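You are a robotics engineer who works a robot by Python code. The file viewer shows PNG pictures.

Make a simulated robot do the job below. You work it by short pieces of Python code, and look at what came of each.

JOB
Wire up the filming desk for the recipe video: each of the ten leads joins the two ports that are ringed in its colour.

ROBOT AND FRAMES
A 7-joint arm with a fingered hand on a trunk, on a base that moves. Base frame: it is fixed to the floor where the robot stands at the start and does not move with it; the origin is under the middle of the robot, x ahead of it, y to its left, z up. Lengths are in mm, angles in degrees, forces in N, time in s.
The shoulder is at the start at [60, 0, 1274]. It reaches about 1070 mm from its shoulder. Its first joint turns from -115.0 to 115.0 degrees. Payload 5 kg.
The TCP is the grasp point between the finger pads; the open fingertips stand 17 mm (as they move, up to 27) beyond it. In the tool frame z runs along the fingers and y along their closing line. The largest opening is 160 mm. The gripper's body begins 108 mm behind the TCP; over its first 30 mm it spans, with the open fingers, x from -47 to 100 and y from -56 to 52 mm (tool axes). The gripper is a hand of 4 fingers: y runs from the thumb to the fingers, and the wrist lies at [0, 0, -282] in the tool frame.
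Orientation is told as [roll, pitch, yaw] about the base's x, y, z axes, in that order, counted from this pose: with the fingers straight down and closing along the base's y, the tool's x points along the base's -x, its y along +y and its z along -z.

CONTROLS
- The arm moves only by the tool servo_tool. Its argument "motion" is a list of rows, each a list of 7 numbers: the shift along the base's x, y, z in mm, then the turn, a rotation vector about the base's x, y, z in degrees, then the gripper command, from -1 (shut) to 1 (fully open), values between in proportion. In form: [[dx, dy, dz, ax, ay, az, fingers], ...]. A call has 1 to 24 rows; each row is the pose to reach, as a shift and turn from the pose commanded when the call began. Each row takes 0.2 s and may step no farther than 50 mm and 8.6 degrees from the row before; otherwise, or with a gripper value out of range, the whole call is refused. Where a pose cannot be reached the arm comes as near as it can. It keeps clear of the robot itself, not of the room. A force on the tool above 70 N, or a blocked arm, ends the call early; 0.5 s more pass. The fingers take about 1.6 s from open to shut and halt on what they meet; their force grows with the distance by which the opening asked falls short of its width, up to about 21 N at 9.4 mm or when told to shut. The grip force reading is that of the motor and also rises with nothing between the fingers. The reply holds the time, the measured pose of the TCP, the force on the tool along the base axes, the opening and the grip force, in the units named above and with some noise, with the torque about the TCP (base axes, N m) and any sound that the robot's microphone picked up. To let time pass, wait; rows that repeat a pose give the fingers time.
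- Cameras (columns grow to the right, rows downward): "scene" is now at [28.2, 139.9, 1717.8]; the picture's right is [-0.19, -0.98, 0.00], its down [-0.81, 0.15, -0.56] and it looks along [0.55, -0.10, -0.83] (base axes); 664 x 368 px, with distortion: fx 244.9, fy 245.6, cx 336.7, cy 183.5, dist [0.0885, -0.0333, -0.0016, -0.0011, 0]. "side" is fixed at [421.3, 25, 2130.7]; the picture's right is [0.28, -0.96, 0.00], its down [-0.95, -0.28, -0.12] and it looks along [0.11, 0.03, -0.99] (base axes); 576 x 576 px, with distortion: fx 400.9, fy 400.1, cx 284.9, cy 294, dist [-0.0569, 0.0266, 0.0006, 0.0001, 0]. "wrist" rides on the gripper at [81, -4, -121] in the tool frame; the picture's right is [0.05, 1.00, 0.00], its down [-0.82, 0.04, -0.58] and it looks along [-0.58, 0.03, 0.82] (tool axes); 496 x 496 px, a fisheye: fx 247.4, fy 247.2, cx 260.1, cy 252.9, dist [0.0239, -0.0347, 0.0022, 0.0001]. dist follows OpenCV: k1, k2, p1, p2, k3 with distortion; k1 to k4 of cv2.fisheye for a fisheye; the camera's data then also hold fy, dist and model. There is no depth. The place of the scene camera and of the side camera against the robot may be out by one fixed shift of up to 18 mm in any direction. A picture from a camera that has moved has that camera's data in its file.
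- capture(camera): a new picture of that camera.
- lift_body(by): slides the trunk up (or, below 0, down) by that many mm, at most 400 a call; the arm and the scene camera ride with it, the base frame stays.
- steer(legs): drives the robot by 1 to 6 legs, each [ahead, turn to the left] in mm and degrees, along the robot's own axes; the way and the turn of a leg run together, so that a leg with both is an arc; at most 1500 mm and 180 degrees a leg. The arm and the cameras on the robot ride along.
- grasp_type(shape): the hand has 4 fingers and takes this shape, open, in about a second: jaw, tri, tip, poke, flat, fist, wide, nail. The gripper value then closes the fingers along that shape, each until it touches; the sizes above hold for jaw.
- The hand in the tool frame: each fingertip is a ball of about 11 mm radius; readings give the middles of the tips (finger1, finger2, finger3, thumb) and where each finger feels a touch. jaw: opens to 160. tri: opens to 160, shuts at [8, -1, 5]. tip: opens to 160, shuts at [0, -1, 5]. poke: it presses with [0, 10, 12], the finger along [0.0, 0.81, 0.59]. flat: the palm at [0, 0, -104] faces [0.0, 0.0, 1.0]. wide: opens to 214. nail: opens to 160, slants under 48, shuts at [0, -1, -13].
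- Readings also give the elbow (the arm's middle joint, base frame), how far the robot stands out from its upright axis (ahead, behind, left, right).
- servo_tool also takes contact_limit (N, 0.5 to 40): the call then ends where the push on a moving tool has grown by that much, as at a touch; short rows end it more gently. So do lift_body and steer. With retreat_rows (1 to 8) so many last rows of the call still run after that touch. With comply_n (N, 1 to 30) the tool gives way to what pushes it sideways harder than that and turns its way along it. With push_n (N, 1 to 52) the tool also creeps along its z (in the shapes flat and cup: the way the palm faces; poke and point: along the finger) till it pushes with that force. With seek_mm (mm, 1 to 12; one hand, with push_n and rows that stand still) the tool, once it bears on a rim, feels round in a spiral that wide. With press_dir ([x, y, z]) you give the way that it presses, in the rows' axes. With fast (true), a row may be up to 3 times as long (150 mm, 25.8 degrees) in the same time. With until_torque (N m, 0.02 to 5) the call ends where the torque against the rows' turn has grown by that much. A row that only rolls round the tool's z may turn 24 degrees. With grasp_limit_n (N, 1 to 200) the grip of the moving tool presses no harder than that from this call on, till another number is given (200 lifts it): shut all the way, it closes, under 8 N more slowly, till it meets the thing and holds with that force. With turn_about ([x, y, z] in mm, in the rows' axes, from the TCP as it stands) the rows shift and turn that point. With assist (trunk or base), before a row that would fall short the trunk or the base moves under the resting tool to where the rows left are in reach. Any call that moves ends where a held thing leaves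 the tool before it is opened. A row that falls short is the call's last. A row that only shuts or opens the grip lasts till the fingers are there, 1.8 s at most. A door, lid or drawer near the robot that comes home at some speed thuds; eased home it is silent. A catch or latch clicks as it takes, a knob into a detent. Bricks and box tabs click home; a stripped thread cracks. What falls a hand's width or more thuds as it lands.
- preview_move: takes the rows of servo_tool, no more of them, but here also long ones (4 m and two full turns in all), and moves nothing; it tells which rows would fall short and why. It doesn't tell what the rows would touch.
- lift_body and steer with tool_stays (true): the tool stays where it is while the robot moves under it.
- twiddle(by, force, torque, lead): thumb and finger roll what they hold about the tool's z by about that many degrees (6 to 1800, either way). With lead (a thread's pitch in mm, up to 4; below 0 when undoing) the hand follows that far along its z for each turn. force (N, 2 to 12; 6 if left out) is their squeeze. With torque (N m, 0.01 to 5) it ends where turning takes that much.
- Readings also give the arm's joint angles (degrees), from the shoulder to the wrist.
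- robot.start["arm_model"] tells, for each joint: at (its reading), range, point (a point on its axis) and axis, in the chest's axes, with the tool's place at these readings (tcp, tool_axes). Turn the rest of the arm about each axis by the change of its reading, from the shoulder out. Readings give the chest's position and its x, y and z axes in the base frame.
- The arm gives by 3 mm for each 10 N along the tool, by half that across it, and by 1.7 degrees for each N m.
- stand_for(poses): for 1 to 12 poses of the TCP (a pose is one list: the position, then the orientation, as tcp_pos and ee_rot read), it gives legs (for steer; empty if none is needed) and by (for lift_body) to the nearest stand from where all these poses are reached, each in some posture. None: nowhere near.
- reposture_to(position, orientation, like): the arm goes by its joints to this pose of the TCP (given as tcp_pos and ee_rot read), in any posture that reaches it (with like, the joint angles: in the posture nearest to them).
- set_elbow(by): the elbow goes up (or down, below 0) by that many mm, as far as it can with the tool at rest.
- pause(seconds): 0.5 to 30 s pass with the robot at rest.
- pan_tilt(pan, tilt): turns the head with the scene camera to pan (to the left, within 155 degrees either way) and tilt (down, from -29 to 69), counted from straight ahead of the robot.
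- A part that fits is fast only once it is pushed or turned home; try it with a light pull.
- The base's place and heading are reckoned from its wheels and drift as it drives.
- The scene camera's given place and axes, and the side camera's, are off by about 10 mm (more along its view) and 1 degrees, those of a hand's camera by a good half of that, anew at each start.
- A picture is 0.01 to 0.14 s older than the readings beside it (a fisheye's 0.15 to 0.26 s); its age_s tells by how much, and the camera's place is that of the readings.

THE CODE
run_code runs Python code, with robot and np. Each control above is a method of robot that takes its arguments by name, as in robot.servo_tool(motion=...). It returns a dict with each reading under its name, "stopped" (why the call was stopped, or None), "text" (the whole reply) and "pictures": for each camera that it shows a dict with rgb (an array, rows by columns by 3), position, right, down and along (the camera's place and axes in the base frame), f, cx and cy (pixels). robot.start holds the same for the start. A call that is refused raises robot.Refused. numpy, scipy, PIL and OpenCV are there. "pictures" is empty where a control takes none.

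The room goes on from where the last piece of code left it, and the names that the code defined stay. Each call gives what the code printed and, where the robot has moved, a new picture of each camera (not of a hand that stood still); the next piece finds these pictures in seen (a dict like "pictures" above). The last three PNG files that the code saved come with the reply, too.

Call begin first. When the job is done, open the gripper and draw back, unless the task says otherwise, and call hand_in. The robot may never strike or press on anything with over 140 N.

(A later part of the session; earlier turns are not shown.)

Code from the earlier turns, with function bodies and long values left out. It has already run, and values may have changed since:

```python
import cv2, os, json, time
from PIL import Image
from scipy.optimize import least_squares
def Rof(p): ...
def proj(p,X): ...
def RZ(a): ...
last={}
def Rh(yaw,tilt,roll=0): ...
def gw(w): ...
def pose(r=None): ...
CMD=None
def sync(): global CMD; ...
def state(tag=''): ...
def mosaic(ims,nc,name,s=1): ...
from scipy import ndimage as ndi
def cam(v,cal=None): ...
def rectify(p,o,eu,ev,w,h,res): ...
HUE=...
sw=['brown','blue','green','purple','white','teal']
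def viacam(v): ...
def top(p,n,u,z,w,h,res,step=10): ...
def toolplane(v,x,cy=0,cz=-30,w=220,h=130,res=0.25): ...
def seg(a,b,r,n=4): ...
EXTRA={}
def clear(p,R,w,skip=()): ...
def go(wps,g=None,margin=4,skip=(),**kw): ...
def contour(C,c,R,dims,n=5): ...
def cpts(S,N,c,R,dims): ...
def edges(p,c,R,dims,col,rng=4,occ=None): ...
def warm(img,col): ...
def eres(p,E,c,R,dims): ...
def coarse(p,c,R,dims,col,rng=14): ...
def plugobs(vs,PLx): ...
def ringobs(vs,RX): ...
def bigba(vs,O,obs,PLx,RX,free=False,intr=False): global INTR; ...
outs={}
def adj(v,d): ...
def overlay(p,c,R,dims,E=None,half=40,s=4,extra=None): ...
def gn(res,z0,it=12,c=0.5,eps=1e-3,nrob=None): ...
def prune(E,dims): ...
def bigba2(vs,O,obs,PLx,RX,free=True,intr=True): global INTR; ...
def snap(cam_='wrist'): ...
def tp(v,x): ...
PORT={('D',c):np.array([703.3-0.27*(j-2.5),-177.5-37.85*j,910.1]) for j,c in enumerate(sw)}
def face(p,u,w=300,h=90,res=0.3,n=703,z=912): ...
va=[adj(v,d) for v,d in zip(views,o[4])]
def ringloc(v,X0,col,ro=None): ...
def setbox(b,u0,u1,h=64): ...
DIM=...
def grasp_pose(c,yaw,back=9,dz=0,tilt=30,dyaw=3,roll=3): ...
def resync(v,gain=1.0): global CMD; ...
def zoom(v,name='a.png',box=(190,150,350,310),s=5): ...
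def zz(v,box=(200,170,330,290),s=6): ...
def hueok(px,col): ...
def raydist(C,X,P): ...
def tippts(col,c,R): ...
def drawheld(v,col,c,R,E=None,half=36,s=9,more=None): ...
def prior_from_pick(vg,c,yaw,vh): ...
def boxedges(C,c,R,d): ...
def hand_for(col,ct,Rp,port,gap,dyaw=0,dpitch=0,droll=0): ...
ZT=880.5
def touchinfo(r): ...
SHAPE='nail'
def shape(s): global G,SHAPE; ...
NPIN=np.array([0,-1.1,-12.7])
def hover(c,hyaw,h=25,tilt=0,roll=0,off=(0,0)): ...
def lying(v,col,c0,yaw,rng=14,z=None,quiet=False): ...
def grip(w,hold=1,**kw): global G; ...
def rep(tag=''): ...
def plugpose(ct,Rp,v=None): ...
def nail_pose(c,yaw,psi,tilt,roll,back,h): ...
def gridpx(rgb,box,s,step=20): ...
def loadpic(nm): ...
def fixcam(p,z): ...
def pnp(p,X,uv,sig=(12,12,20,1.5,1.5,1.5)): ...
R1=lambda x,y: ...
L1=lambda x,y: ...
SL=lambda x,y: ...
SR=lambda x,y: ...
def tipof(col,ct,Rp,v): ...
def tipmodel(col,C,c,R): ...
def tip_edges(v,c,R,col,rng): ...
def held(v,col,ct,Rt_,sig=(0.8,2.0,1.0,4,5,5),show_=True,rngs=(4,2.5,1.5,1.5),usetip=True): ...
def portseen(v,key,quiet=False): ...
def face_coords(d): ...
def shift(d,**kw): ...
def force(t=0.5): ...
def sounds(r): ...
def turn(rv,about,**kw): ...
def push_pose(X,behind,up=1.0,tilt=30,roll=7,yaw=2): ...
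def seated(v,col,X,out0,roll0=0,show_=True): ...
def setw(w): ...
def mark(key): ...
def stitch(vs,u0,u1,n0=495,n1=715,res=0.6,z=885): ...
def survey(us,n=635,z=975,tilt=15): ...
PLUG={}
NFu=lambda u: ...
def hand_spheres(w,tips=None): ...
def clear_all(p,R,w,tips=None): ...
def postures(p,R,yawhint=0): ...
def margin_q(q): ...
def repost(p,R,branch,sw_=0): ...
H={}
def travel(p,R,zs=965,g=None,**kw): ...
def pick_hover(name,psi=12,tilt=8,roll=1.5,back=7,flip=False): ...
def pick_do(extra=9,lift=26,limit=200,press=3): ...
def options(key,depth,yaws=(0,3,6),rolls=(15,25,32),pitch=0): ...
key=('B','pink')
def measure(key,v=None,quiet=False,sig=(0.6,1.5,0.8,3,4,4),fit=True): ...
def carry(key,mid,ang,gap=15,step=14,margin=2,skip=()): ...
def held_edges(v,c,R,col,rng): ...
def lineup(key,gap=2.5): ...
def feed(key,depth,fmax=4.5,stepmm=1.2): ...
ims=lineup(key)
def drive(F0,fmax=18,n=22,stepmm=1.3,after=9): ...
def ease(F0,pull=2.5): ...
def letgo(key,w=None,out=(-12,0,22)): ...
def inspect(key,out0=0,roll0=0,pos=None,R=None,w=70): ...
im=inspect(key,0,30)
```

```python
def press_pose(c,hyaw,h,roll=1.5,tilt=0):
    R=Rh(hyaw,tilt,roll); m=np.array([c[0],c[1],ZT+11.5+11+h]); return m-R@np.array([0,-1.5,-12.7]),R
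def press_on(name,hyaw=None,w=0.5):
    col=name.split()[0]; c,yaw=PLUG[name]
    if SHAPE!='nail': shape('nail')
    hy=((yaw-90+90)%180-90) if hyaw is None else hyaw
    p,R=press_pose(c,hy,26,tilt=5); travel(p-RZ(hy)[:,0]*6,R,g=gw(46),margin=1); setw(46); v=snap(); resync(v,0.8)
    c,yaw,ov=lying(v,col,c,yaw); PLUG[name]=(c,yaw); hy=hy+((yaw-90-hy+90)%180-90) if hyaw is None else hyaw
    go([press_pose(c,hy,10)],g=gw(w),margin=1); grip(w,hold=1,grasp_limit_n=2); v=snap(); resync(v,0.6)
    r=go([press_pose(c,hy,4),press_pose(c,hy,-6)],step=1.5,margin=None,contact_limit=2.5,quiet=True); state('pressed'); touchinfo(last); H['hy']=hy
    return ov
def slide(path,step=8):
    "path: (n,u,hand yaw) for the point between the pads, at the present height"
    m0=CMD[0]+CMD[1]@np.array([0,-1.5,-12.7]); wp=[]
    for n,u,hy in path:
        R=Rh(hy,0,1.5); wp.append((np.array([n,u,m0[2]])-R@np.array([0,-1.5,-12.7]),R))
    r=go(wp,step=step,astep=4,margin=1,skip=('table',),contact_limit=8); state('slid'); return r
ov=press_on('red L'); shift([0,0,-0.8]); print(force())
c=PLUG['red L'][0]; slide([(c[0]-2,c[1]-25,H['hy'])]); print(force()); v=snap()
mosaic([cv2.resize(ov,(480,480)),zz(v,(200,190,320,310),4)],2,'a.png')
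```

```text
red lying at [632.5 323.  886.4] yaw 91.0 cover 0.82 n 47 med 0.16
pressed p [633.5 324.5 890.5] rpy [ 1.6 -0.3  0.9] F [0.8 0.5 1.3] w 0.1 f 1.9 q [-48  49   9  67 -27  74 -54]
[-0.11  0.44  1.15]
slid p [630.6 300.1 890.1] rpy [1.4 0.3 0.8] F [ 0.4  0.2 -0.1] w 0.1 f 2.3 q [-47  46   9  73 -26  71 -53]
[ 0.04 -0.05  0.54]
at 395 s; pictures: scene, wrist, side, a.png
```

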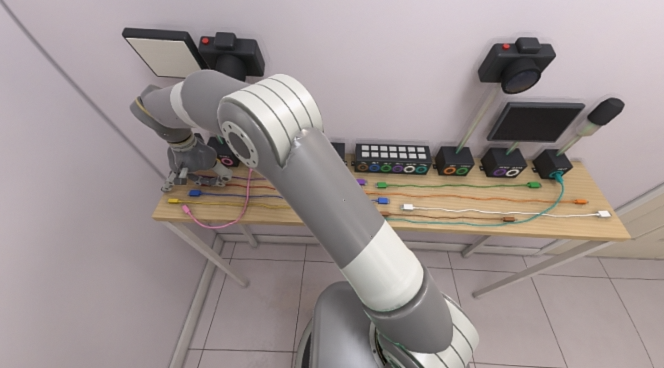

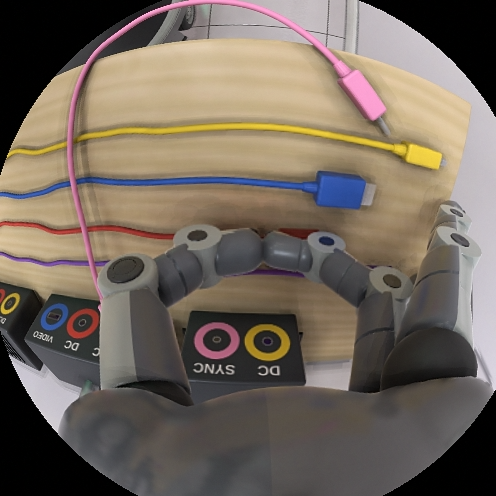

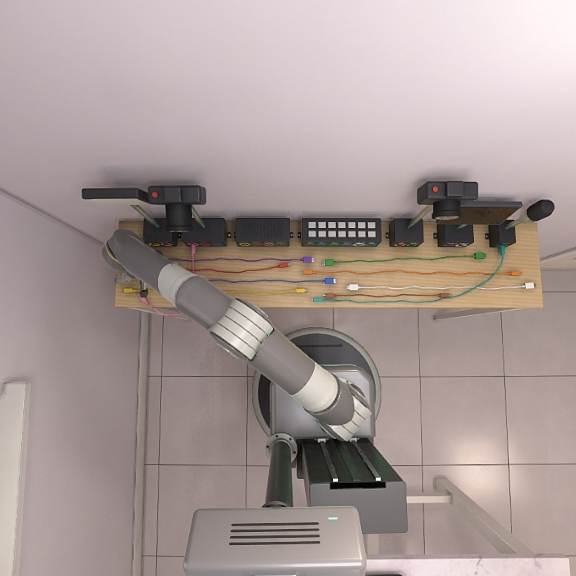

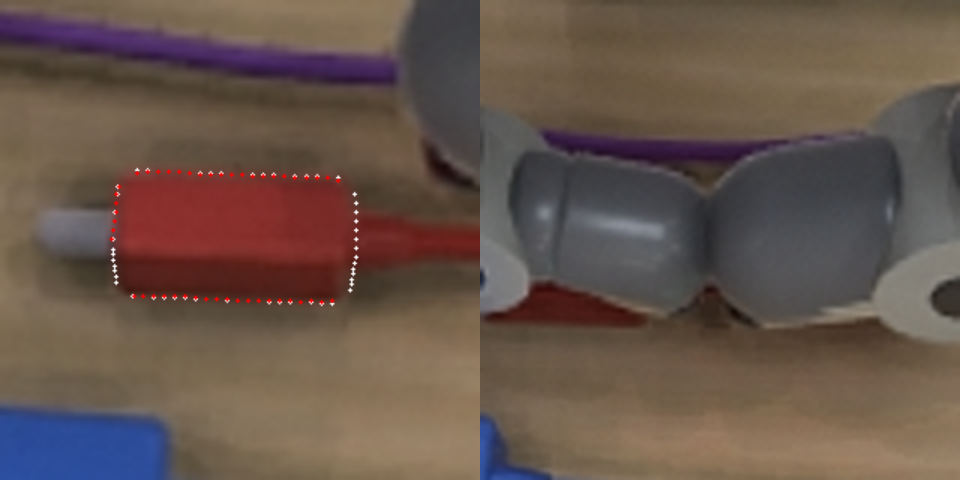

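```python
def press_to(N,tries=6):
    for i in range(tries):
        F=force(); 
        if abs(F[2]-N)<1: break
        shift([0,0,-np.clip((N-F[2])*0.4,-1.5,1.5)])
    print('F',F); touchinfo(last)
shift([0,0,6]); c=PLUG['red L'][0]
go([press_pose(c,H['hy'],6)],margin=None); go([press_pose(c,H['hy'],0)],margin=None,step=2); press_to(5)
slide([(c[0]-2,c[1]-14,H['hy'])],step=4); print(force()); touchinfo(last); v=snap()
mosaic([zz(v,(200,190,350,290),5)],1,'a.png')
```

```text
F [ 0.01 -0.59  4.37]
   th at [0.2, -6.9, -7.6] rel [0.8 5.4 6.7] world [632.8 317.6 897.4]
slid p [631.2 312.3 890.2] rpy [1.5 0.1 1. ] F [-0.4  0.4  3.4] w 0.1 f 1.7 q [-48  47  10  71 -27  72 -53]
[-0.25  0.78  2.78]
   f2 at [0.5, 3.0, -7.1] rel [ 0.6 -3.8  4.6] world [630.6 315.1 897.4]
at 402 s; pictures: scene, wrist, side, a.png
```

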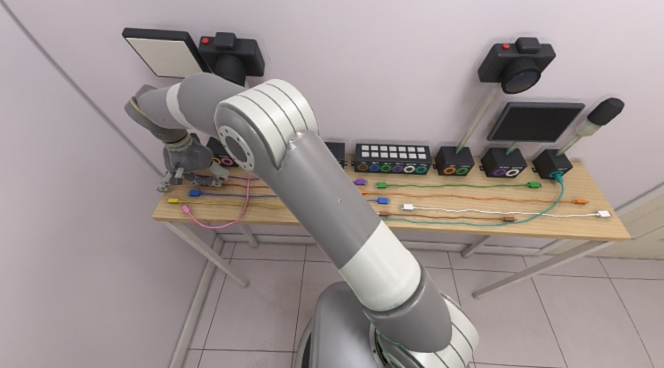

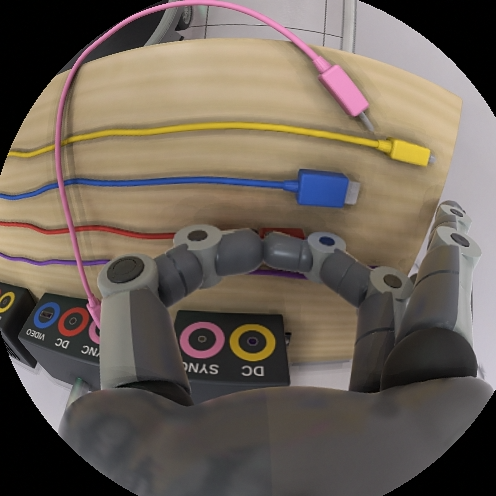

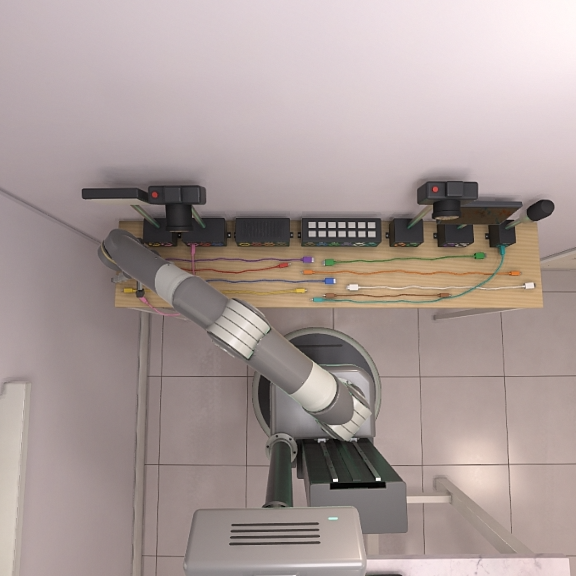

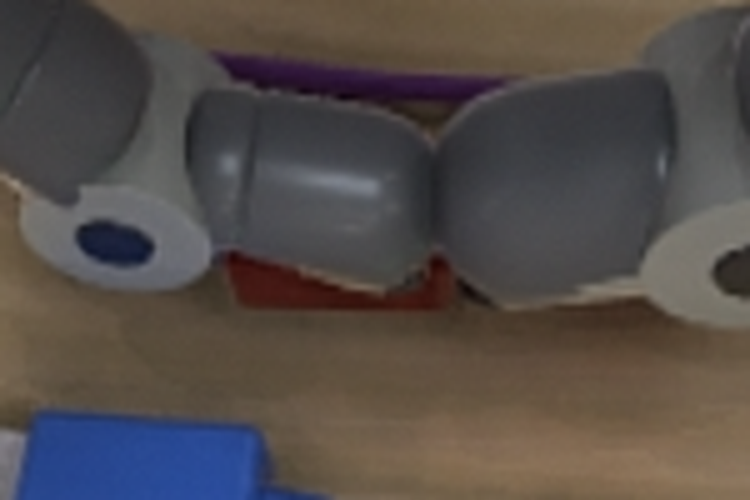

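```python
shift([0,0,30],step=10); grip(44,hold=1,grasp_limit_n=200)
c,yaw=PLUG['red L']
for psi in (20,27,33):
    p,R=nail_pose(c,yaw,psi,6,0,5,0); print(psi,clear_all(p,R,26,tips=None))
p,R=nail_pose(c,yaw,27,6,0,5,24); print(clear_all(p,R,44))
v,ov=pick_hover('red L',psi=27,tilt=6,roll=0,back=5)
mosaic([ov],1,'a.png',1.2)
```

```text
20 {('th', 'A'): -3.8, ('th', 'table'): -0.3, ('f1', 'table'): -0.2, ('f2', 'table'): 0.4, ('f3', 'table'): 7.8}
27 {('th', 'table'): -0.3, ('f1', 'table'): -0.2, ('f2', 'table'): 0.4, ('th', 'A'): 3.5, ('f3', 'table'): 6.7}
33 {('th', 'table'): -0.3, ('f1', 'table'): -0.2, ('f2', 'table'): 0.4, ('f3', 'table'): 6.0, ('th', 'A'): 10.6}
{('th', 'A'): 4.5}
red lying at [631.8 320.7 886.4] yaw 91.1 cover 0.83 n 31 med 0.09
hover p [631.5 315.6 904.5] rpy [ -0.1  -5.7 117.9] F [ 0.3 -0.1  0.2] w 46.0 f 0.0 q [ -33   50   33   70  -43   74 -164]
at 410 s; pictures: scene, wrist, side, a.png
```

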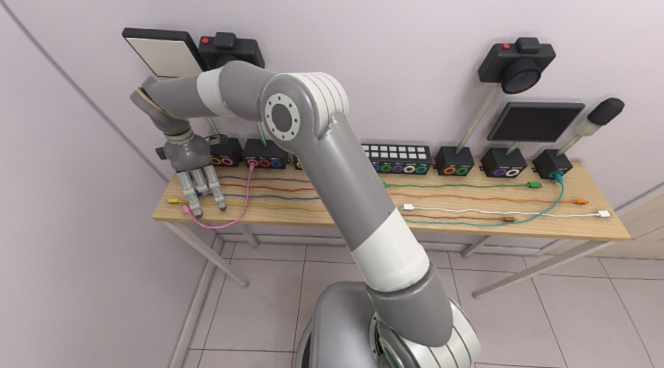

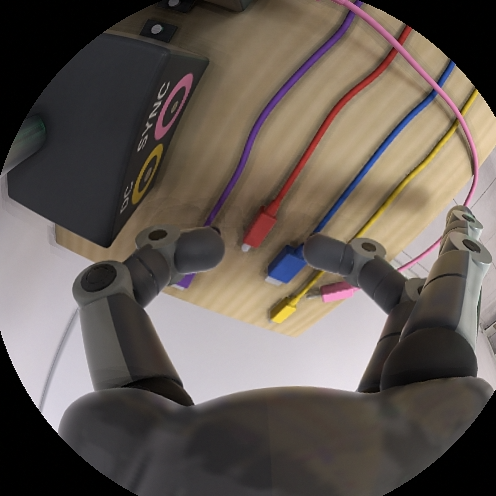

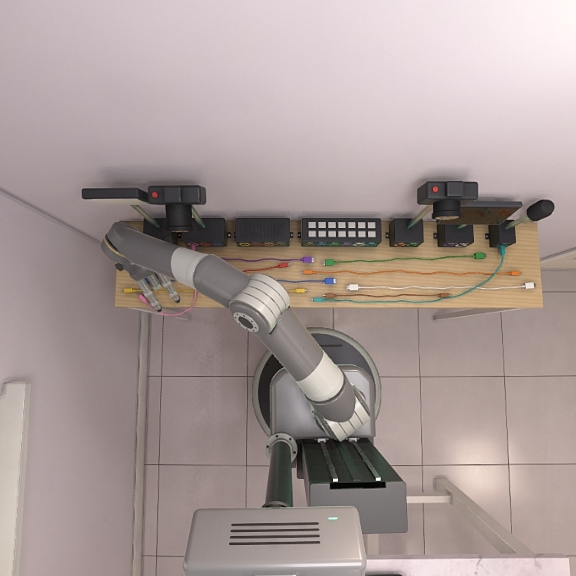

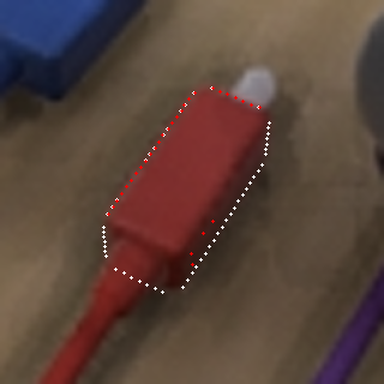

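```python
H.update(psi=31,tilt=3,roll=0,back=5)
c,yaw=PLUG['red L']; print(clear_all(*nail_pose(c,yaw,31,3,0,5,0),26),clear_all(*nail_pose(c,yaw,31,3,0,5,12),44))
def pick_do(extra=9,lift=26,limit=10,press=6,turnfrac=None):
    name,col=H['name'],H['col']; c,yaw=PLUG[name]
    P=lambda h:nail_pose(c,yaw,H['psi']+(180 if H['flip'] else 0),H['tilt'],H['roll'],H['back'],h)
    w=DIM[col][1]+extra+abs(H['psi'])*0.2
    setw(w); go([P(12)],margin=None); v=snap(); resync(v,0.6)
    r=go([P(5),P(-5)],step=1.5,margin=None,contact_limit=3,quiet=True); touchinfo(r); v0=snap(); m=v0['tcp']+v0['R']@NPIN; print('down: pinch height',round(m[2]-ZT,1),'off',(RZ(yaw).T@(m-c)).round(1))
    grip(0,grasp_limit_n=5,push_n=press); sync(); v1=snap()
    r=go([(CMD[0]+[0,0,lift],CMD[1])],step=5,margin=None,check=False); grip(0,hold=2,grasp_limit_n=limit); v2=snap(); resync(v2,0.7); rep('lifted')
    if last['grip_width']<3: print('EMPTY'); return [zz(x,(205,195,315,295),4) for x in (v0,v1,v2)]
    y2=yaw+H['psi']-np.clip(H['psi']*0.4,-5,5); Rp=v1['R'].T@RZ(y2); mid=(v2['tips'][1]+v2['tips'][3])/2+[0,1,0]
    ct=mid+Rp@[H['back'],0,-5.8]
    ct,Rp,im=held(v2,col,ct,Rp,sig=(3,2,1.2,5,6,8),rngs=(6,4,2.5,1.5,1.5)); H.update(ct=ct,Rp=Rp,v=v2)
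    print('skew',round(-np.degrees(np.arcsin(Rp[1,0])),1))
    return [cv2.resize(zz(x,(210,195,310,295),4),(648,648)) for x in (v0,)]+[im]
ims=pick_do(); mosaic(ims,len(ims),'a.png',0.8)
```

```text
{('th', 'table'): -0.3, ('f2', 'table'): 0.4, ('f1', 'table'): 1.3, ('f3', 'table'): 4.8, ('th', 'A'): 9.1} {('th', 'A'): 8.7, ('th', 'table'): 11.7}
down: pinch height 10.9 off [-3.   0.9  5. ]
lifted p [629.8 316.5 902.1] rpy [  0.   -3.  122.1] F [-0.1  0.1 -0.2] w 7.1 f 10.0 q [ -35   51   32   69  -45   77 -167]
   tips [[30.4, 101.5, 2.7], [0.1, 11.6, -12.0], [-30.1, 96.4, 4.0], [-0.4, -18.0, -14.1]]
   f2 at [1.4, 4.5, -12.9] rel [ 1.3 -7.1 -0.9] world [627.1 312.4 914.9]
   th at [-2.5, -7.2, -13.2] rel [-2.1 10.8  0.9] world [634.9 321.9 915.4]
red held: d [-1.5  1.6 -0.6 -0.6 -0.1 -4.3] n 39 8 med 0.25 rpy [ -2.   -0.4 112.9] pinch [-3.4 -1.5  6.4]
skew 9.3
at 421 s; pictures: scene, wrist, side, a.png
```

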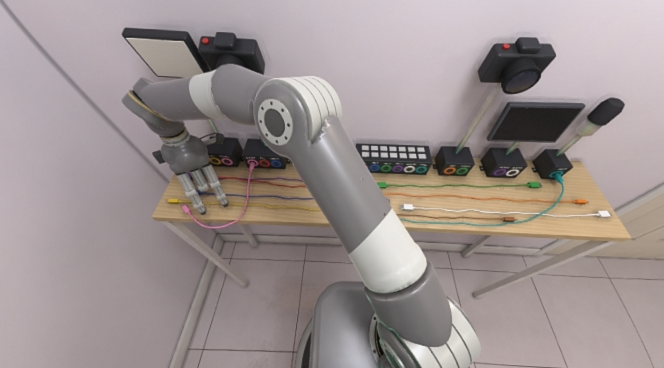

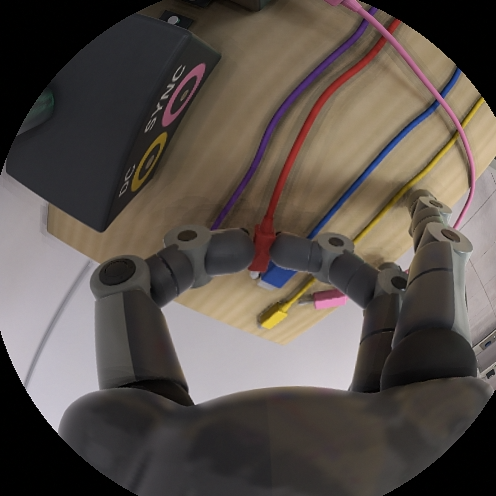

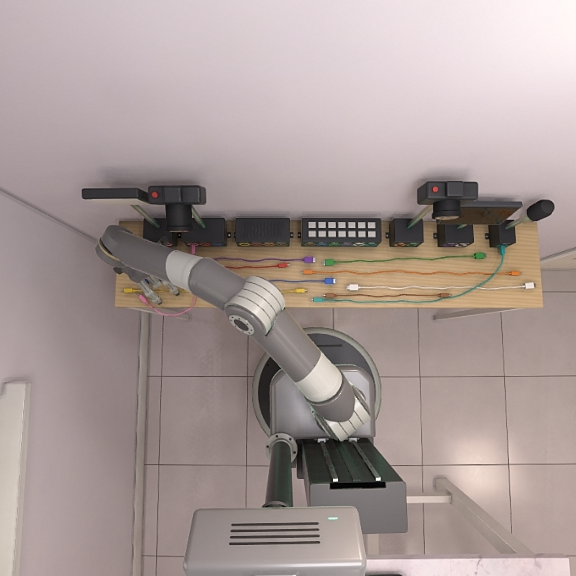

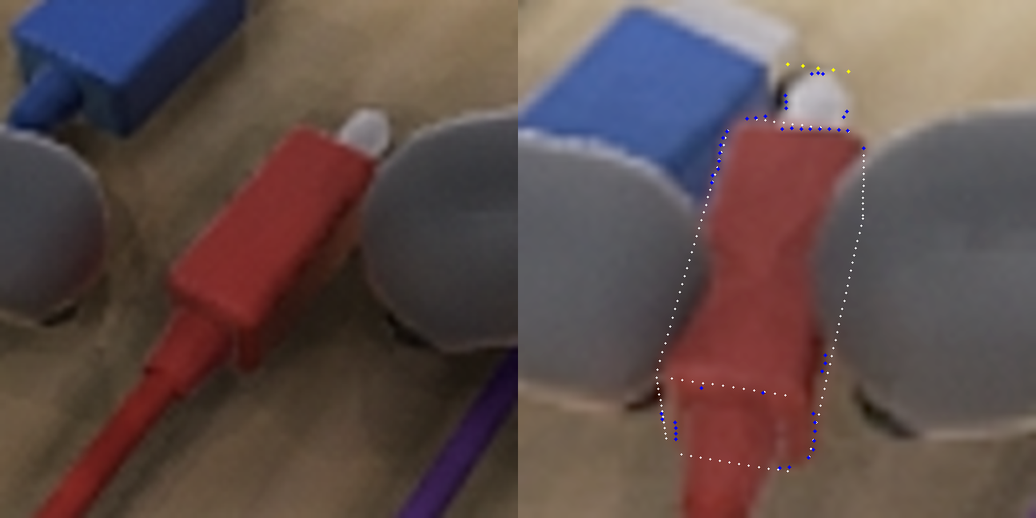

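```python
key=('B','red'); EXTRA['pBpink']=([679,185.8-8,902],[707,185.8+8,917.6])
options(key,5,yaws=(-4,0),rolls=(28,34)); options(key,9,yaws=(-4,0),rolls=(32,))
```

```text
roll 28 yaw -4 [30. -7.  2.] {('f3', 'A'): -3.3, ('th', 'B'): 5.4, ('f2', 'pBpink'): 6.3, ('th', 'table'): 8.8}
roll 28 yaw 0 [30. -7.  6.] {('f3', 'A'): 0.1, ('th', 'B'): 1.7, ('f2', 'pBpink'): 7.7, ('th', 'C'): 8.3, ('th', 'table'): 8.8}
roll 34 yaw -4 [36. -8.  2.] {('th', 'table'): 4.6, ('th', 'B'): 5.3, ('f3', 'A'): 7.3, ('f2', 'pBpink'): 9.0}
roll 34 yaw 0 [36. -8.  6.] {('th', 'B'): 1.7, ('th', 'table'): 4.6, ('th', 'C'): 6.5, ('f3', 'A'): 9.0, ('f2', 'pBpink'): 10.5}
roll 32 yaw -4 [34. -7.  2.] {('th', 'B'): 1.3, ('f3', 'A'): 3.7, ('th', 'table'): 6.0, ('f2', 'pBpink'): 8.1, ('f2', 'B'): 9.1}
roll 32 yaw 0 [34. -7.  6.] {('th', 'B'): -2.3, ('f3', 'A'): 4.4, ('th', 'C'): 4.5, ('th', 'table'): 6.0, ('f2', 'pBpink'): 9.6}
at 421 s; pictures: none, as the robot has not moved
```

```python
im=carry(key,[(np.array([612,300,935.]),Rh(105,3,3)),(np.array([598,235,945.]),Rh(60,5,10)),(np.array([600,160,945.]),Rh(15,7,28)),(np.array([625,150,930.]),Rh(4,8,34))],dict(droll=32,dyaw=-2))
ims=lineup(key); mosaic([im,ims[1]],2,'a.png',0.8)
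```

```text
Traceback (most recent call last):
  File "code75", line 2, in <module>
    im=carry(key,[(np.array([612,300,935.]),Rh(105,3,3)),(np.array([598,235,945.]),Rh(60,5,10)),(np.array([600,160,945.]),Rh(15,7,28)),(np.array([625,150,930.]),Rh(4,8,34))],dict(droll=32,dyaw=-2))
  File "code66", line 17, in carry
    r=go(mid+[(p+[-10,0,8],R),(p,R)],step=step,astep=4.5,margin=margin,skip=skip); state('pre')
  File "code19", line 36, in go
    if c[0]<margin: raise RuntimeError(f'clearance {c} at {p.round(0)} {rpy_of(R).round(0)}')
                    ^^^^^^^^^^^^^^^^^^^^^^^^^^^^^^^^^^^^^^^^^^^^^^^^^^^^^^^^^^^^^^^^^^^^^^^^^
RuntimeError: clearance (-3.0, 'wrist', 'lens1') at [604. 263. 941.] [ 7. -5. 80.]
at 421 s; pictures: none, as the robot has not moved
```

```python
im=carry(key,[(np.array([610,305,935.]),Rh(108,3,0)),(np.array([585,250,948.]),Rh(60,5,0)),(np.array([590,175,948.]),Rh(12,7,10)),(np.array([605,152,940.]),Rh(4,8,33))],dict(droll=32,dyaw=-2))
ims=lineup(key); mosaic([im,ims[1]],2,'a.png',0.8)
```

```text
pre p [665.8 152.4 902.7] rpy [33.6 -7.6  4. ] F [0.  0.  0.4] w 6.4 f 10.7 q [   0   30   35  116   26   24 -102]
red held: d [0.5 0.  0.6 0.5 4.7 0.8] n 34 0 med 0.25 rpy [32.4  3.4  0.9] pinch [-3.8 -1.6  5.7]
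ring [706.7 147.  909.3] Xr [706.8 147.1 909.2] n 45
tip-port [-15.5   1.6  -2.7]
red held: d [ 0.  -0.1  0.1  0.6  0.6  0.3] n 37 0 med 0.17 rpy [32.9  3.7  1.4] pinch [-3.9 -1.5  5.7]
ring [706.7 147.  909.3] Xr [706.9 147.1 909.2] n 53
tip-port [-15.6   1.8  -2.8]
red held: d [-0.3 -0.1 -0.1 -0.6 -1.3  0.5] n 45 0 med 0.31 rpy [31.1 -1.2 -2.9] pinch [-3.6 -1.4  5.7]
ring not seen
tip-port [-2.   0.   1.1]
red held: d [-0.1  0.   0.1 -0.4  0.  -0. ] n 43 0 med 0.29 rpy [30.7 -1.2 -2.9] pinch [-3.5 -1.4  5.6]
ring not seen
tip-port [-2.1  0.1 -0.4]
at 433 s; pictures: scene, wrist, side, a.png
```

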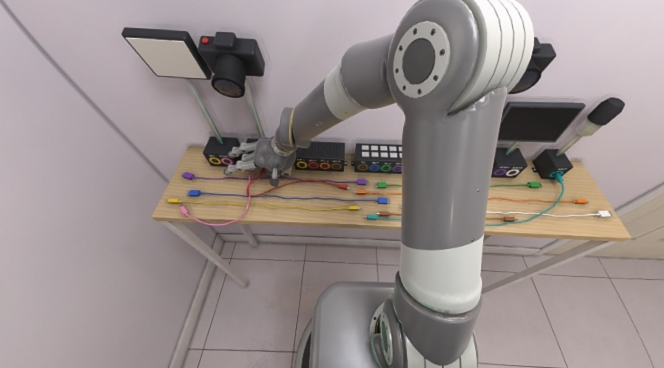

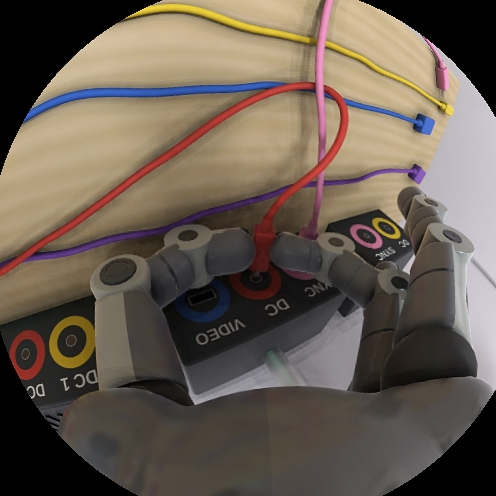

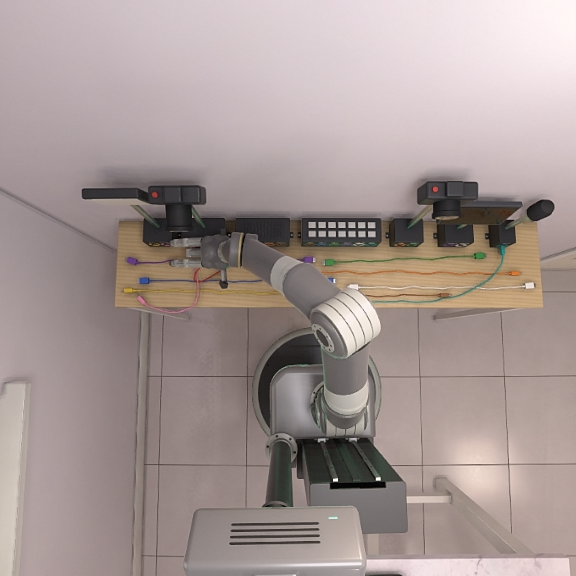

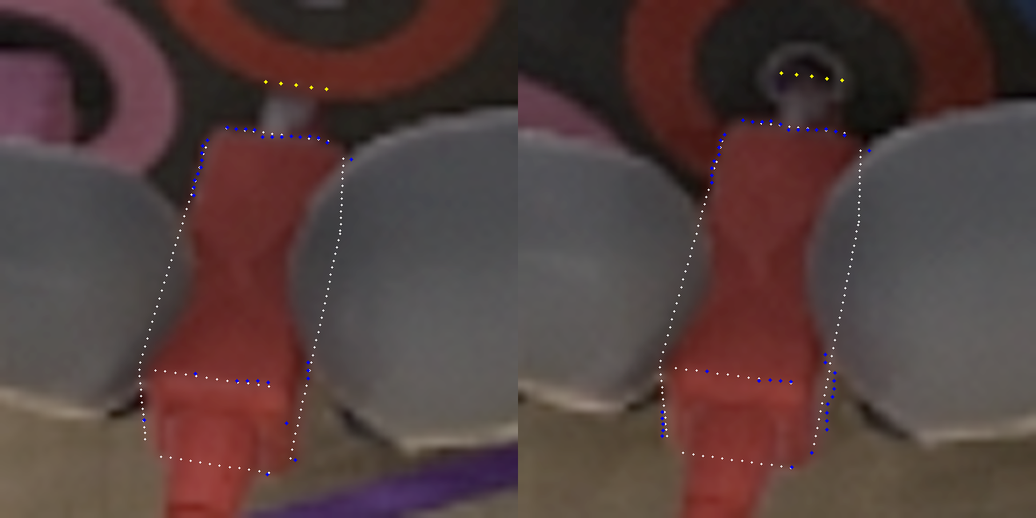

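```python
def ringfit(p,X,col,res=0.25,search=8,ro=17,ri=10.6,minfrac=0.45):
    W=56; img=rectify(p,X,(0,-1,0),(0,0,-1),W,W,res)
    h=cv2.cvtColor(img,cv2.COLOR_RGB2HSV).astype(int); Hh,S,V=h[...,0],h[...,1],h[...,2]
    if col=='white': M=(S<55)&(V>105)
    else:
        lo,hi=HUE[col]; lo-=3; hi+=3; M=(((Hh>=lo)&(Hh<=hi))|((Hh+180>=lo)&(Hh+180<=hi)))&(S>(60 if col=='pink' else 95))&(V>45)
    M=M.astype(np.float32)
    k=int((ro+1.5)/res); yy,xx=np.mgrid[-k:k+1,-k:k+1]; rr=np.hypot(xx,yy)*res
    T=((rr>ri)&(rr<ro)).astype(np.float32); A=T.sum(); T=T-1.5*((rr>ro)&(rr<ro+1.5))-1.5*((rr<ri)&(rr>ri-2))
    S_=cv2.matchTemplate(M,T.astype(np.float32),cv2.TM_CCORR)/A; _,mx,_,loc=cv2.minMaxLoc(S_)
    if mx<0.2: return None
    c=np.array(loc,float)+k; F=img.astype(np.float32); g=0.5*F.max(2)+0.5*(F@np.array([.299,.587,.114],np.float32))
    for it in range(2):
        po=[];pi=[]
        for a in np.linspace(0,2*np.pi,72,endpoint=False):
            d=np.array([np.cos(a),np.sin(a)]); s=np.arange(ri-3,ro+2.01,0.125); P=c+d*s[:,None]/res
            pr=ndi.map_coordinates(g,[P[:,1],P[:,0]],order=1,mode='nearest'); pm=ndi.map_coordinates(M,[P[:,1],P[:,0]],order=0,mode='nearest')
            mid=(s>ri+1.7)&(s<ro-1.7)
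            if pm[mid].mean()<0.85: continue
            hi=np.median(pr[mid])
            for side,lst in((1,po),(-1,pi)):
                lo=pr[s>ro+1].min() if side>0 else pr[s<ri-1].min()
                if hi-lo<14 or lo>min(66,0.72*hi): continue
                t=(hi+lo)/2
                idx=np.where((s[:-1]>ro-2)&(pr[:-1]>=t)&(pr[1:]<t))[0] if side>0 else np.where((s[:-1]<ri+2)&(pr[:-1]<t)&(pr[1:]>=t))[0][::-1]
                if len(idx): i=idx[0]; lst.append(c+d*(s[i]+0.125*(pr[i]-t)/(pr[i]-pr[i+1]))/res)
        if len(po)+len(pi)<144*0.3 or len(po)<12: return None
        po=np.array(po);pi=np.array(pi).reshape(-1,2)
        o=least_squares(lambda z:np.r_[np.hypot(*(po-z[:2]).T)-z[2]-z[3],np.hypot(*(pi-z[:2]).T)-z[2]*RIN+z[3],z[3]*2],[*c,ro/res,0],loss='cauchy',f_scale=0.7); c=o.x[:2]
    Y=np.array(X)+np.array([0,-1,0])*((c[0]+.5)*res-W/2)+np.array([0,0,-1])*((c[1]+.5)*res-W/2)
    return dict(X=Y,uv=proj(p,Y)[0],r=o.x[2]*res,b=o.x[3]*res,n=(len(po)+len(pi))//2,ri=np.median(np.hypot(*(pi-c).T))*res if len(pi) else 0)
RIN=0.62
for j,c_ in enumerate(sw):
    f=ringfit(cam(va[5],outs['tcp'][0]),outs['tcp'][2][j],c_); g_=ringfit(cam(va[2],outs['tcp'][0]),outs['tcp'][2][j],c_)
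    print(c_,[(round(x['r'],2),round(x['b'],2),round(x['ri'],2),x['n']) for x in (f,g_) if x])
```

```text
brown [(np.float64(16.92), np.float64(0.03), np.float64(10.46), 72), (np.float64(16.91), np.float64(0.05), np.float64(10.44), 72)]
blue [(np.float64(16.97), np.float64(0.01), np.float64(10.5), 72), (np.float64(16.98), np.float64(-0.01), np.float64(10.54), 72)]
green [(np.float64(17.03), np.float64(0.04), np.float64(10.52), 72), (np.float64(16.98), np.float64(0.04), np.float64(10.49), 72)]
purple [(np.float64(17.01), np.float64(-0.0), np.float64(10.55), 72), (np.float64(16.95), np.float64(0.02), np.float64(10.48), 39)]
white [(np.float64(17.05), np.float64(0.05), np.float64(10.51), 68)]
teal [(np.float64(16.97), np.float64(0.01), np.float64(10.51), 67)]
at 433 s; pictures: none, as the robot has not moved
```

```python
RIN=10.5/16.98; RO={k:16.98 for k in HUE}
def ringloc(v,X0,col):
    f=ringfit(v,X0,col)
    if not f: return None
    f=ringfit(v,f['X'],col,ro=f['r'],ri=f['r']*RIN) or f
    f['Xr']=v['position']+(f['X']-v['position'])*16.98/f['r']; return f
def trim(key,tol=0.45,n=2):
    v,X,e,im=measure(key)
    for i in range(n):
        if np.hypot(e[1],e[2])<=tol: break
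        shift([0,-e[1],-e[2]]); v,X,e,im=measure(key,quiet=True); print('tip-port',e.round(1))
    H['e']=e; return im
im=trim(key); im2=feed(key,5.5); rep(); mosaic([im,im2],2,'a.png',0.8)
```

```text
red held: d [-0.1 -0.   0.1  0.1  0.  -0.1] n 44 0 med 0.28 rpy [30.8 -1.1 -2.9] pinch [-3.4 -1.4  5.5]
ring [706.7 147.4 910.1] Xr [707.5 147.8 909.5] n 40
tip-port [-2.3 -0.4 -1. ]
tip-port [-3.  -0.6  0.7]
tip-port [-2.8  0.8  0.4]
-1.7:(-0.2,-0.2,0.2) -0.3:(0.1,0.1,-0.1) 0.3:(-1.2,-1.4,-0.6) 1.2:(-2.0,-1.0,-0.3) 2.2:(-2.6,-1.1,-1.0) 2.9:(-3.9,-2.8,-0.6) 3.7:(-4.9,-2.1,-0.7)
red held: d [-0.2 -0.1 -0.1 -2.1  0.9  1.9] n 41 0 med 0.38 rpy [28.6 -1.  -0.9] pinch [-3.2 -0.5  5.3]
ring [706.7 147.7 911. ] Xr [707.6 148.2 910.4] n 23
tip-port [ 3.9  0.7 -0.7]
 p [687.7 153.8 904.8] rpy [ 32.1 -11.    0. ] F [-4.8 -2.6 -0. ] w 5.8 f 10.4 q [ -4  28  32 116  26  19 -96]
   tips [[30.3, 93.9, 5.8], [0.3, 11.8, -12.0], [-29.6, 93.7, 5.8], [-0.2, -16.7, -14.2]]
   f2 at [2.4, 4.2, -10.6] rel [ 2.1 -7.6  1.4] world [683.2 151.7 915.3]
   th at [-3.6, -8.4, -9.7] rel [-3.4  8.3  4.5] world [690.5 141.5 909.2]
at 443 s; pictures: scene, wrist, side, a.png
```

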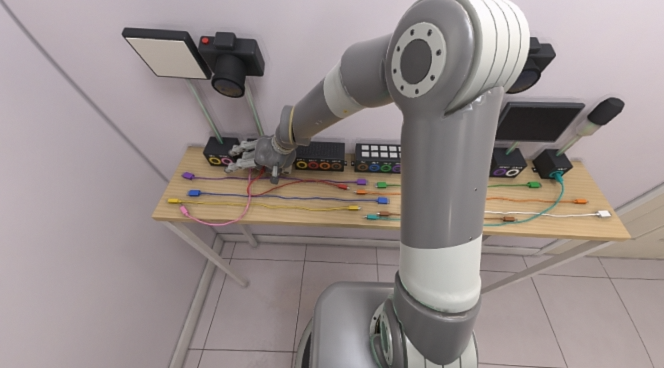

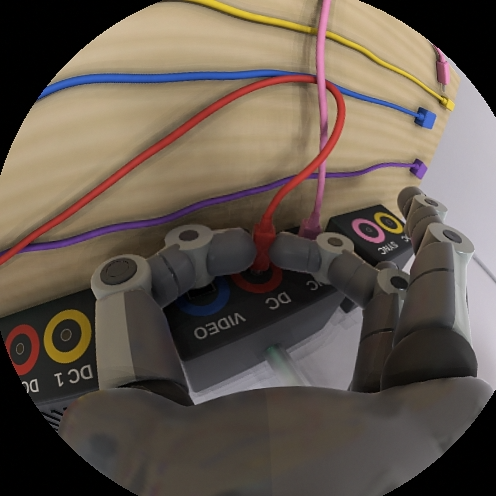

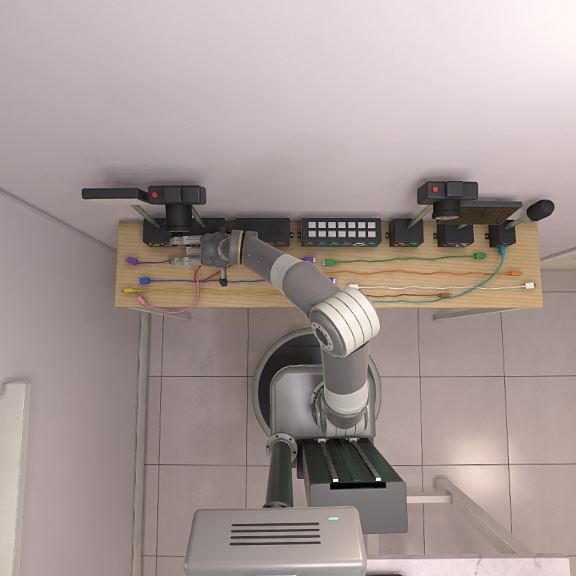

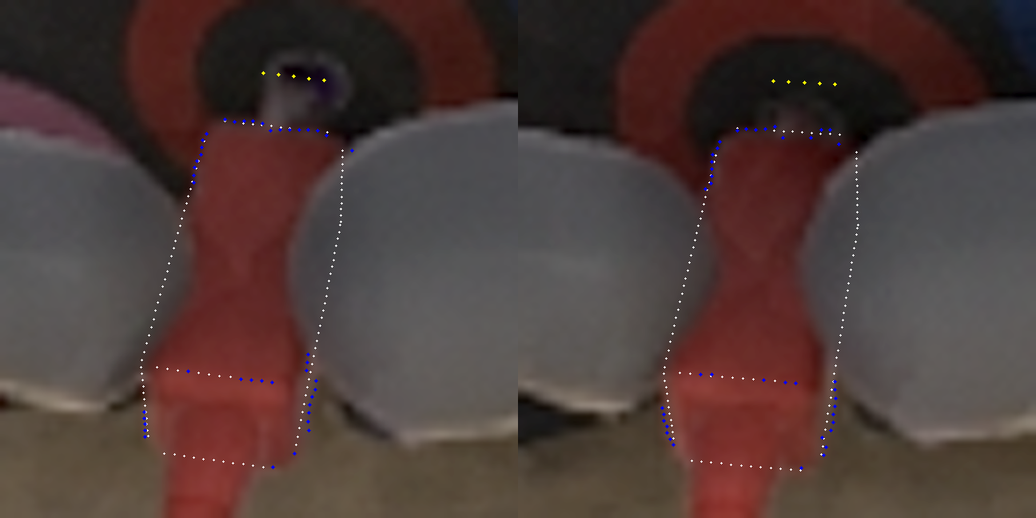

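```python
def drive(F0,fmax=20,n=22,stepmm=1.3,after=9,gain=0.22):
    p0=pose()[0]; log=[]; snapd=False; k0=None; F=force()-F0
    for k in range(n):
        lat=np.clip(gain*F[1:],-0.8,0.8)*(np.abs(F[1:])>0.8)
        r=shift([stepmm,*lat]); ht=[l for l in r['text'].split('\n') if 'heard' in l]; F=force()-F0; ht+=[l for l in last['text'].split('\n') if 'heard' in l]
        t=''.join(n_ for n_,x in zip('123T',last.get('touch') or [None]*4) if x is not None)
        log.append(f'{face_coords(pose()[0]-p0)[0]:.1f}:({F[0]:.1f},{F[1]:.1f},{F[2]:.1f}){"" if t=="2T" else t}{ht if ht else ""}')
        if ht: snapd=True; k0=k
        if r['stopped'] or F[0]<-fmax or (snapd and k>k0+1 and F[0]<-after-4) or np.hypot(F[1],F[2])>10 or last['finger_force']<1: break
    print(' '.join(log)); return snapd
def feed(key,depth,fmax=6,stepmm=1.2,gain=0.22):
    e=H['e']; F0=force(); log=[]; adv=0; F=np.zeros(3)
    for k in range(22):
        lat=np.clip(gain*F[1:],-0.6,0.6)*(np.abs(F[1:])>0.8)
        r=shift([stepmm,*lat]); sounds(r); adv+=stepmm; F=force()-F0; d=e[0]+adv+0.45*F[0]
        t=''.join(n for n,x in zip('123T',last.get('touch') or [None]*4) if x is not None)
        log.append(f'{d:.1f}:({F[0]:.1f},{F[1]:.1f},{F[2]:.1f}){"" if t=="2T" else t}')
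        if F[0]<-fmax or d>=depth or r['stopped'] or np.hypot(F[1],F[2])>7: break
    print(' '.join(log)); H['F0']=F0
    v,X,e,im=measure(key); H['e']=e; return im
shift([0,-0.8,0]); grip(0,hold=1,grasp_limit_n=200)
ok=drive(H['F0']); rep()
```

```text
heard: snap
0.2:(-5.1,-2.7,-1.1) 1.9:(-6.8,-2.4,-1.4) 2.0:(-8.3,-2.5,-0.7) 2.4:(-9.8,-1.7,0.1) 2.6:(-11.4,-1.4,0.6) 6.4:(-10.1,0.1,0.1) 4.9:(-10.0,0.4,0.7)['heard: snap'] 5.3:(-12.6,-0.7,1.0) 5.4:(-15.2,-1.1,0.8)
 p [691.1 151.6 904.1] rpy [ 32.1 -10.8   0.2] F [-15.3  -0.8   1. ] w 4.3 f 20.6 q [ -3  29  31 115  25  20 -97]
   tips [[30.0, 94.8, 5.6], [0.0, 11.9, -12.2], [-29.7, 94.6, 3.7], [-0.2, -16.7, -14.2]]
   f2 at [2.1, 5.3, -9.9] rel [ 2.1 -6.6  2.3] world [686.9 150.8 914.7]
   th at [-2.1, -7.3, -10.1] rel [-1.9  9.4  4.1] world [692.3 140.  909.1]
at 452 s; pictures: scene, wrist, side
```

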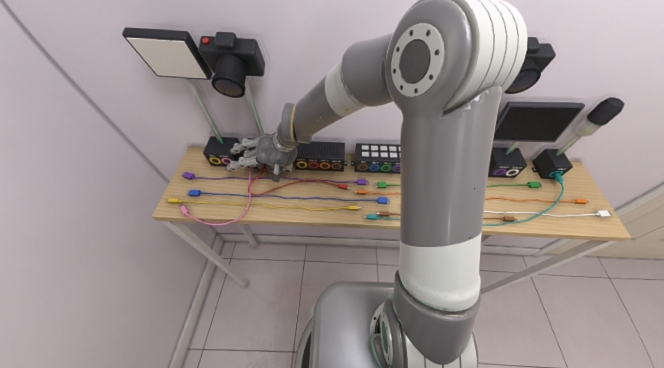

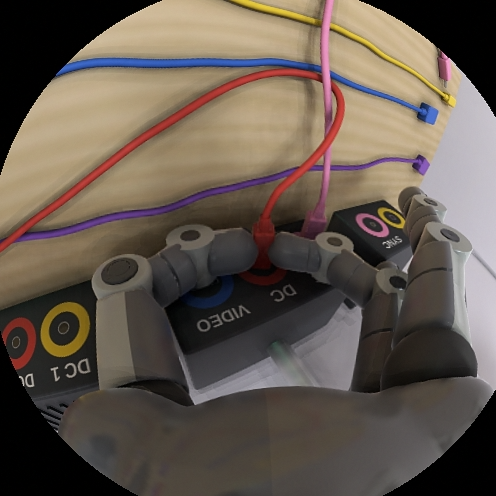

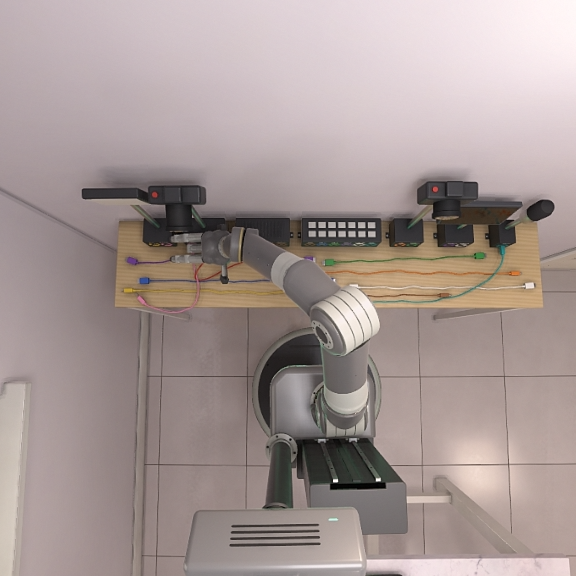

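```python
def ease(F0,pull=2.0):
    F=force()-F0; shift([min(0,F[0])*0.42,0,0],step=3); p0=pose()[0]; log=[]
    for k in range(7):
        F=force()-F0; log.append(f'{face_coords(pose()[0]-p0)[0]:.1f}:{F[0]:.1f}')
        if F[0]>pull: break
        shift([-1,0,0])
    print('pull',' '.join(log)); shift([1.2,0,0])
ease(H['F0']); letgo(key)
im=inspect(key,0,30); mark(key)
vs=survey([150,260,350]); mosaic([im],1,'b.png',0.6)
Image.fromarray(stitch(vs,20,440,n0=440,res=0.45)).save('a.png')
```

```text
pull 0.0:-3.8 -0.2:-1.6 -0.4:0.5 -0.4:0.9 -0.6:2.7
off p [674.8 151.1 933.8] rpy [ 32.1 -11.    0.2] F [ 0.2 -0.3  0.2] w 19.2 f 0.0 q [ -3  24  32 117  25  22 -95]
red stands off 0.7 roll,pitch,yaw [29.7 -2.   0.2] dy,dz [0.1 0. ] n 111
at 469 s; pictures: scene, wrist, side, b.png, a.png
```

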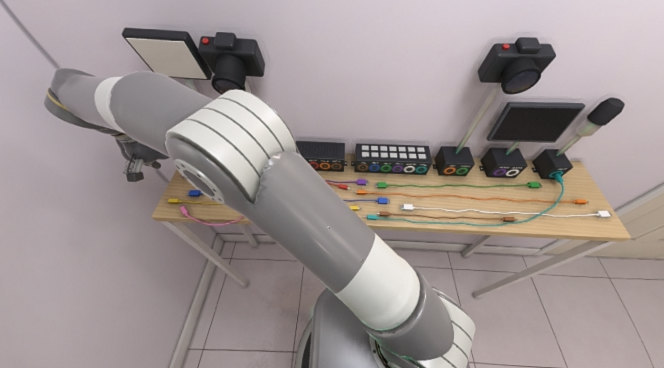

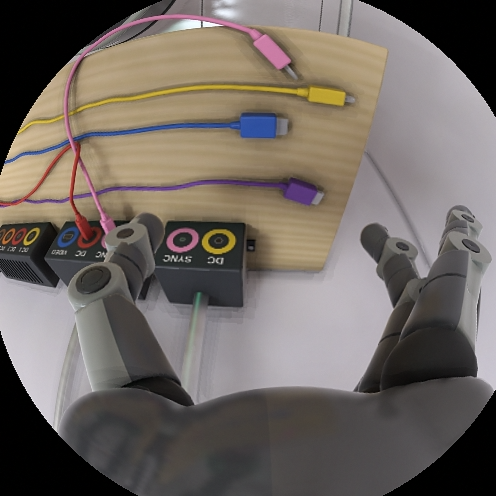

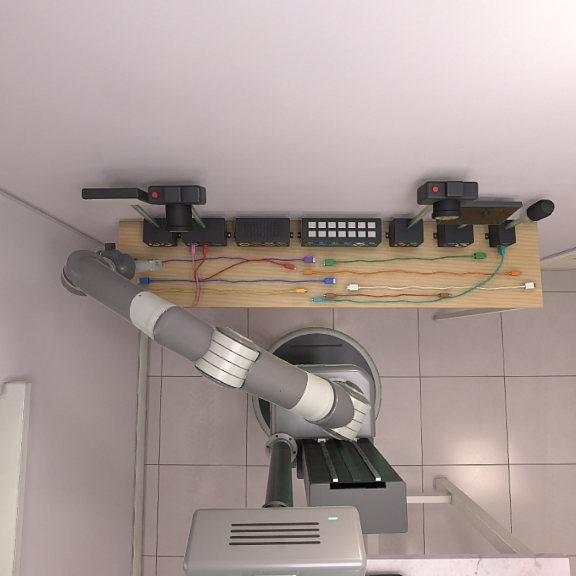

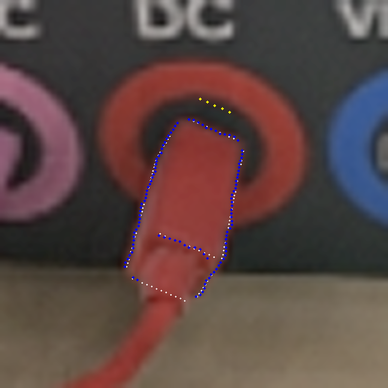

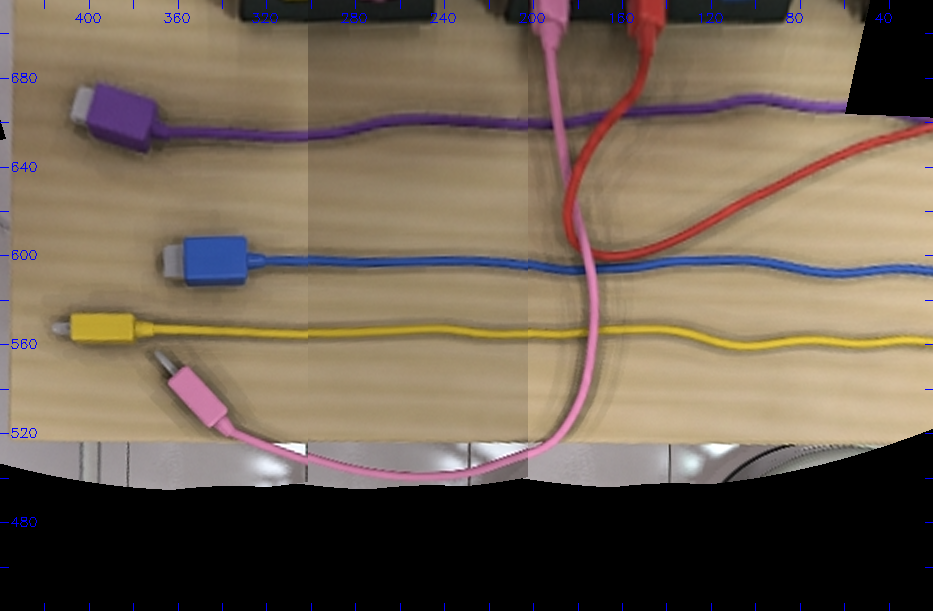

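```python
EXTRA['pBred']=([679,148-8,902],[707,148+8,917.6])
PLUG['pink L']=(np.array([536,351,886.]),48); 
EXTRA['tmp']=([524,337,880],[550,365,892])
c,yaw=PLUG['blue L']
print(clear_all(*nail_pose(c,yaw,17,20,0,8,0),30)); del EXTRA['tmp']
v,ov=pick_hover('blue L',psi=17,tilt=20,roll=0,back=8)
ims=pick_do(extra=8,limit=8); mosaic(ims,len(ims),'a.png',0.8)
key=('B','blue'); options(key,4.5,yaws=(0,4,8),rolls=(0,4))
```

```text
{('th', 'table'): -0.3, ('f2', 'table'): 0.4, ('f2', 'tmp'): 7.8}
blue lying at [596.4 340.8 886.5] yaw 91.6 cover 0.76 n 50 med 0.28
hover p [595.9 337.1 904.6] rpy [ -0.  -20.  105.7] F [ 0.1  0.1 -0.2] w 41.7 f 0.1 q [ -26   45   38   85  -28   52 -149]
down: pinch height 12.4 off [-6.9  1.   6.4]
lifted p [594.6 338.9 904.2] rpy [  0.  -20.  108.6] F [ 0.3 -0.4 -0.2] w 15.1 f 8.2 q [ -26   46   38   84  -28   54 -151]
   tips [[31.0, 95.5, 3.8], [1.0, 16.3, -13.0], [-30.0, 95.3, 4.8], [-0.4, -20.3, -13.8]]
   f2 at [1.1, 8.1, -10.8] rel [ 0.1 -8.2  2.2] world [588.4 331.8 914. ]
   th at [-1.6, -11.3, -9.9] rel [-1.2  9.   3.9] world [605.9 340.7 914.1]
blue held: d [ 0.2  0.2 -1.3  2.4  1.9 -5.1] n 68 8 med 0.18 rpy [ 1.9  1.9 98.7] pinch [-8.2 -0.2  7.1]
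skew 9.8
roll 0 yaw 0 [ -2. -21.  10.] {('f1', 'table'): -4.7, ('f2', 'pBred'): -3.8, ('f2', 'rBred'): -2.9, ('f3', 'B'): -1.8, ('f3', 'pBpink'): 1.7}
roll 0 yaw 4 [ -2. -21.  14.] {('f1', 'table'): -4.7, ('f2', 'rBred'): -2.3, ('f2', 'pBred'): -1.4, ('f3', 'pBpink'): 0.5, ('f3', 'B'): 5.2}
roll 0 yaw 8 [ -2. -21.  18.] {('f1', 'table'): -4.7, ('f3', 'pBpink'): -1.0, ('f2', 'rBred'): -0.3, ('f2', 'pBred'): 1.4, ('th', 'C'): 4.1}
roll 4 yaw 0 [  2. -22.   9.] {('f2', 'pBred'): -3.1, ('f3', 'B'): -1.8, ('f2', 'rBred'): -0.7, ('f1', 'table'): 1.6, ('f3', 'pBpink'): 3.5}
roll 4 yaw 4 [  2. -22.  13.] {('f2', 'pBred'): -0.7, ('f2', 'rBred'): 0.1, ('f1', 'table'): 1.6, ('f3', 'pBpink'): 2.4, ('f3', 'B'): 5.2}
roll 4 yaw 8 [  2. -22.  17.] {('f3', 'pBpink'): 1.1, ('f1', 'table'): 1.6, ('f2', 'rBred'): 1.9, ('f2', 'pBred'): 2.0, ('th', 'C'): 3.8}
at 485 s; pictures: scene, wrist, side, a.png
```

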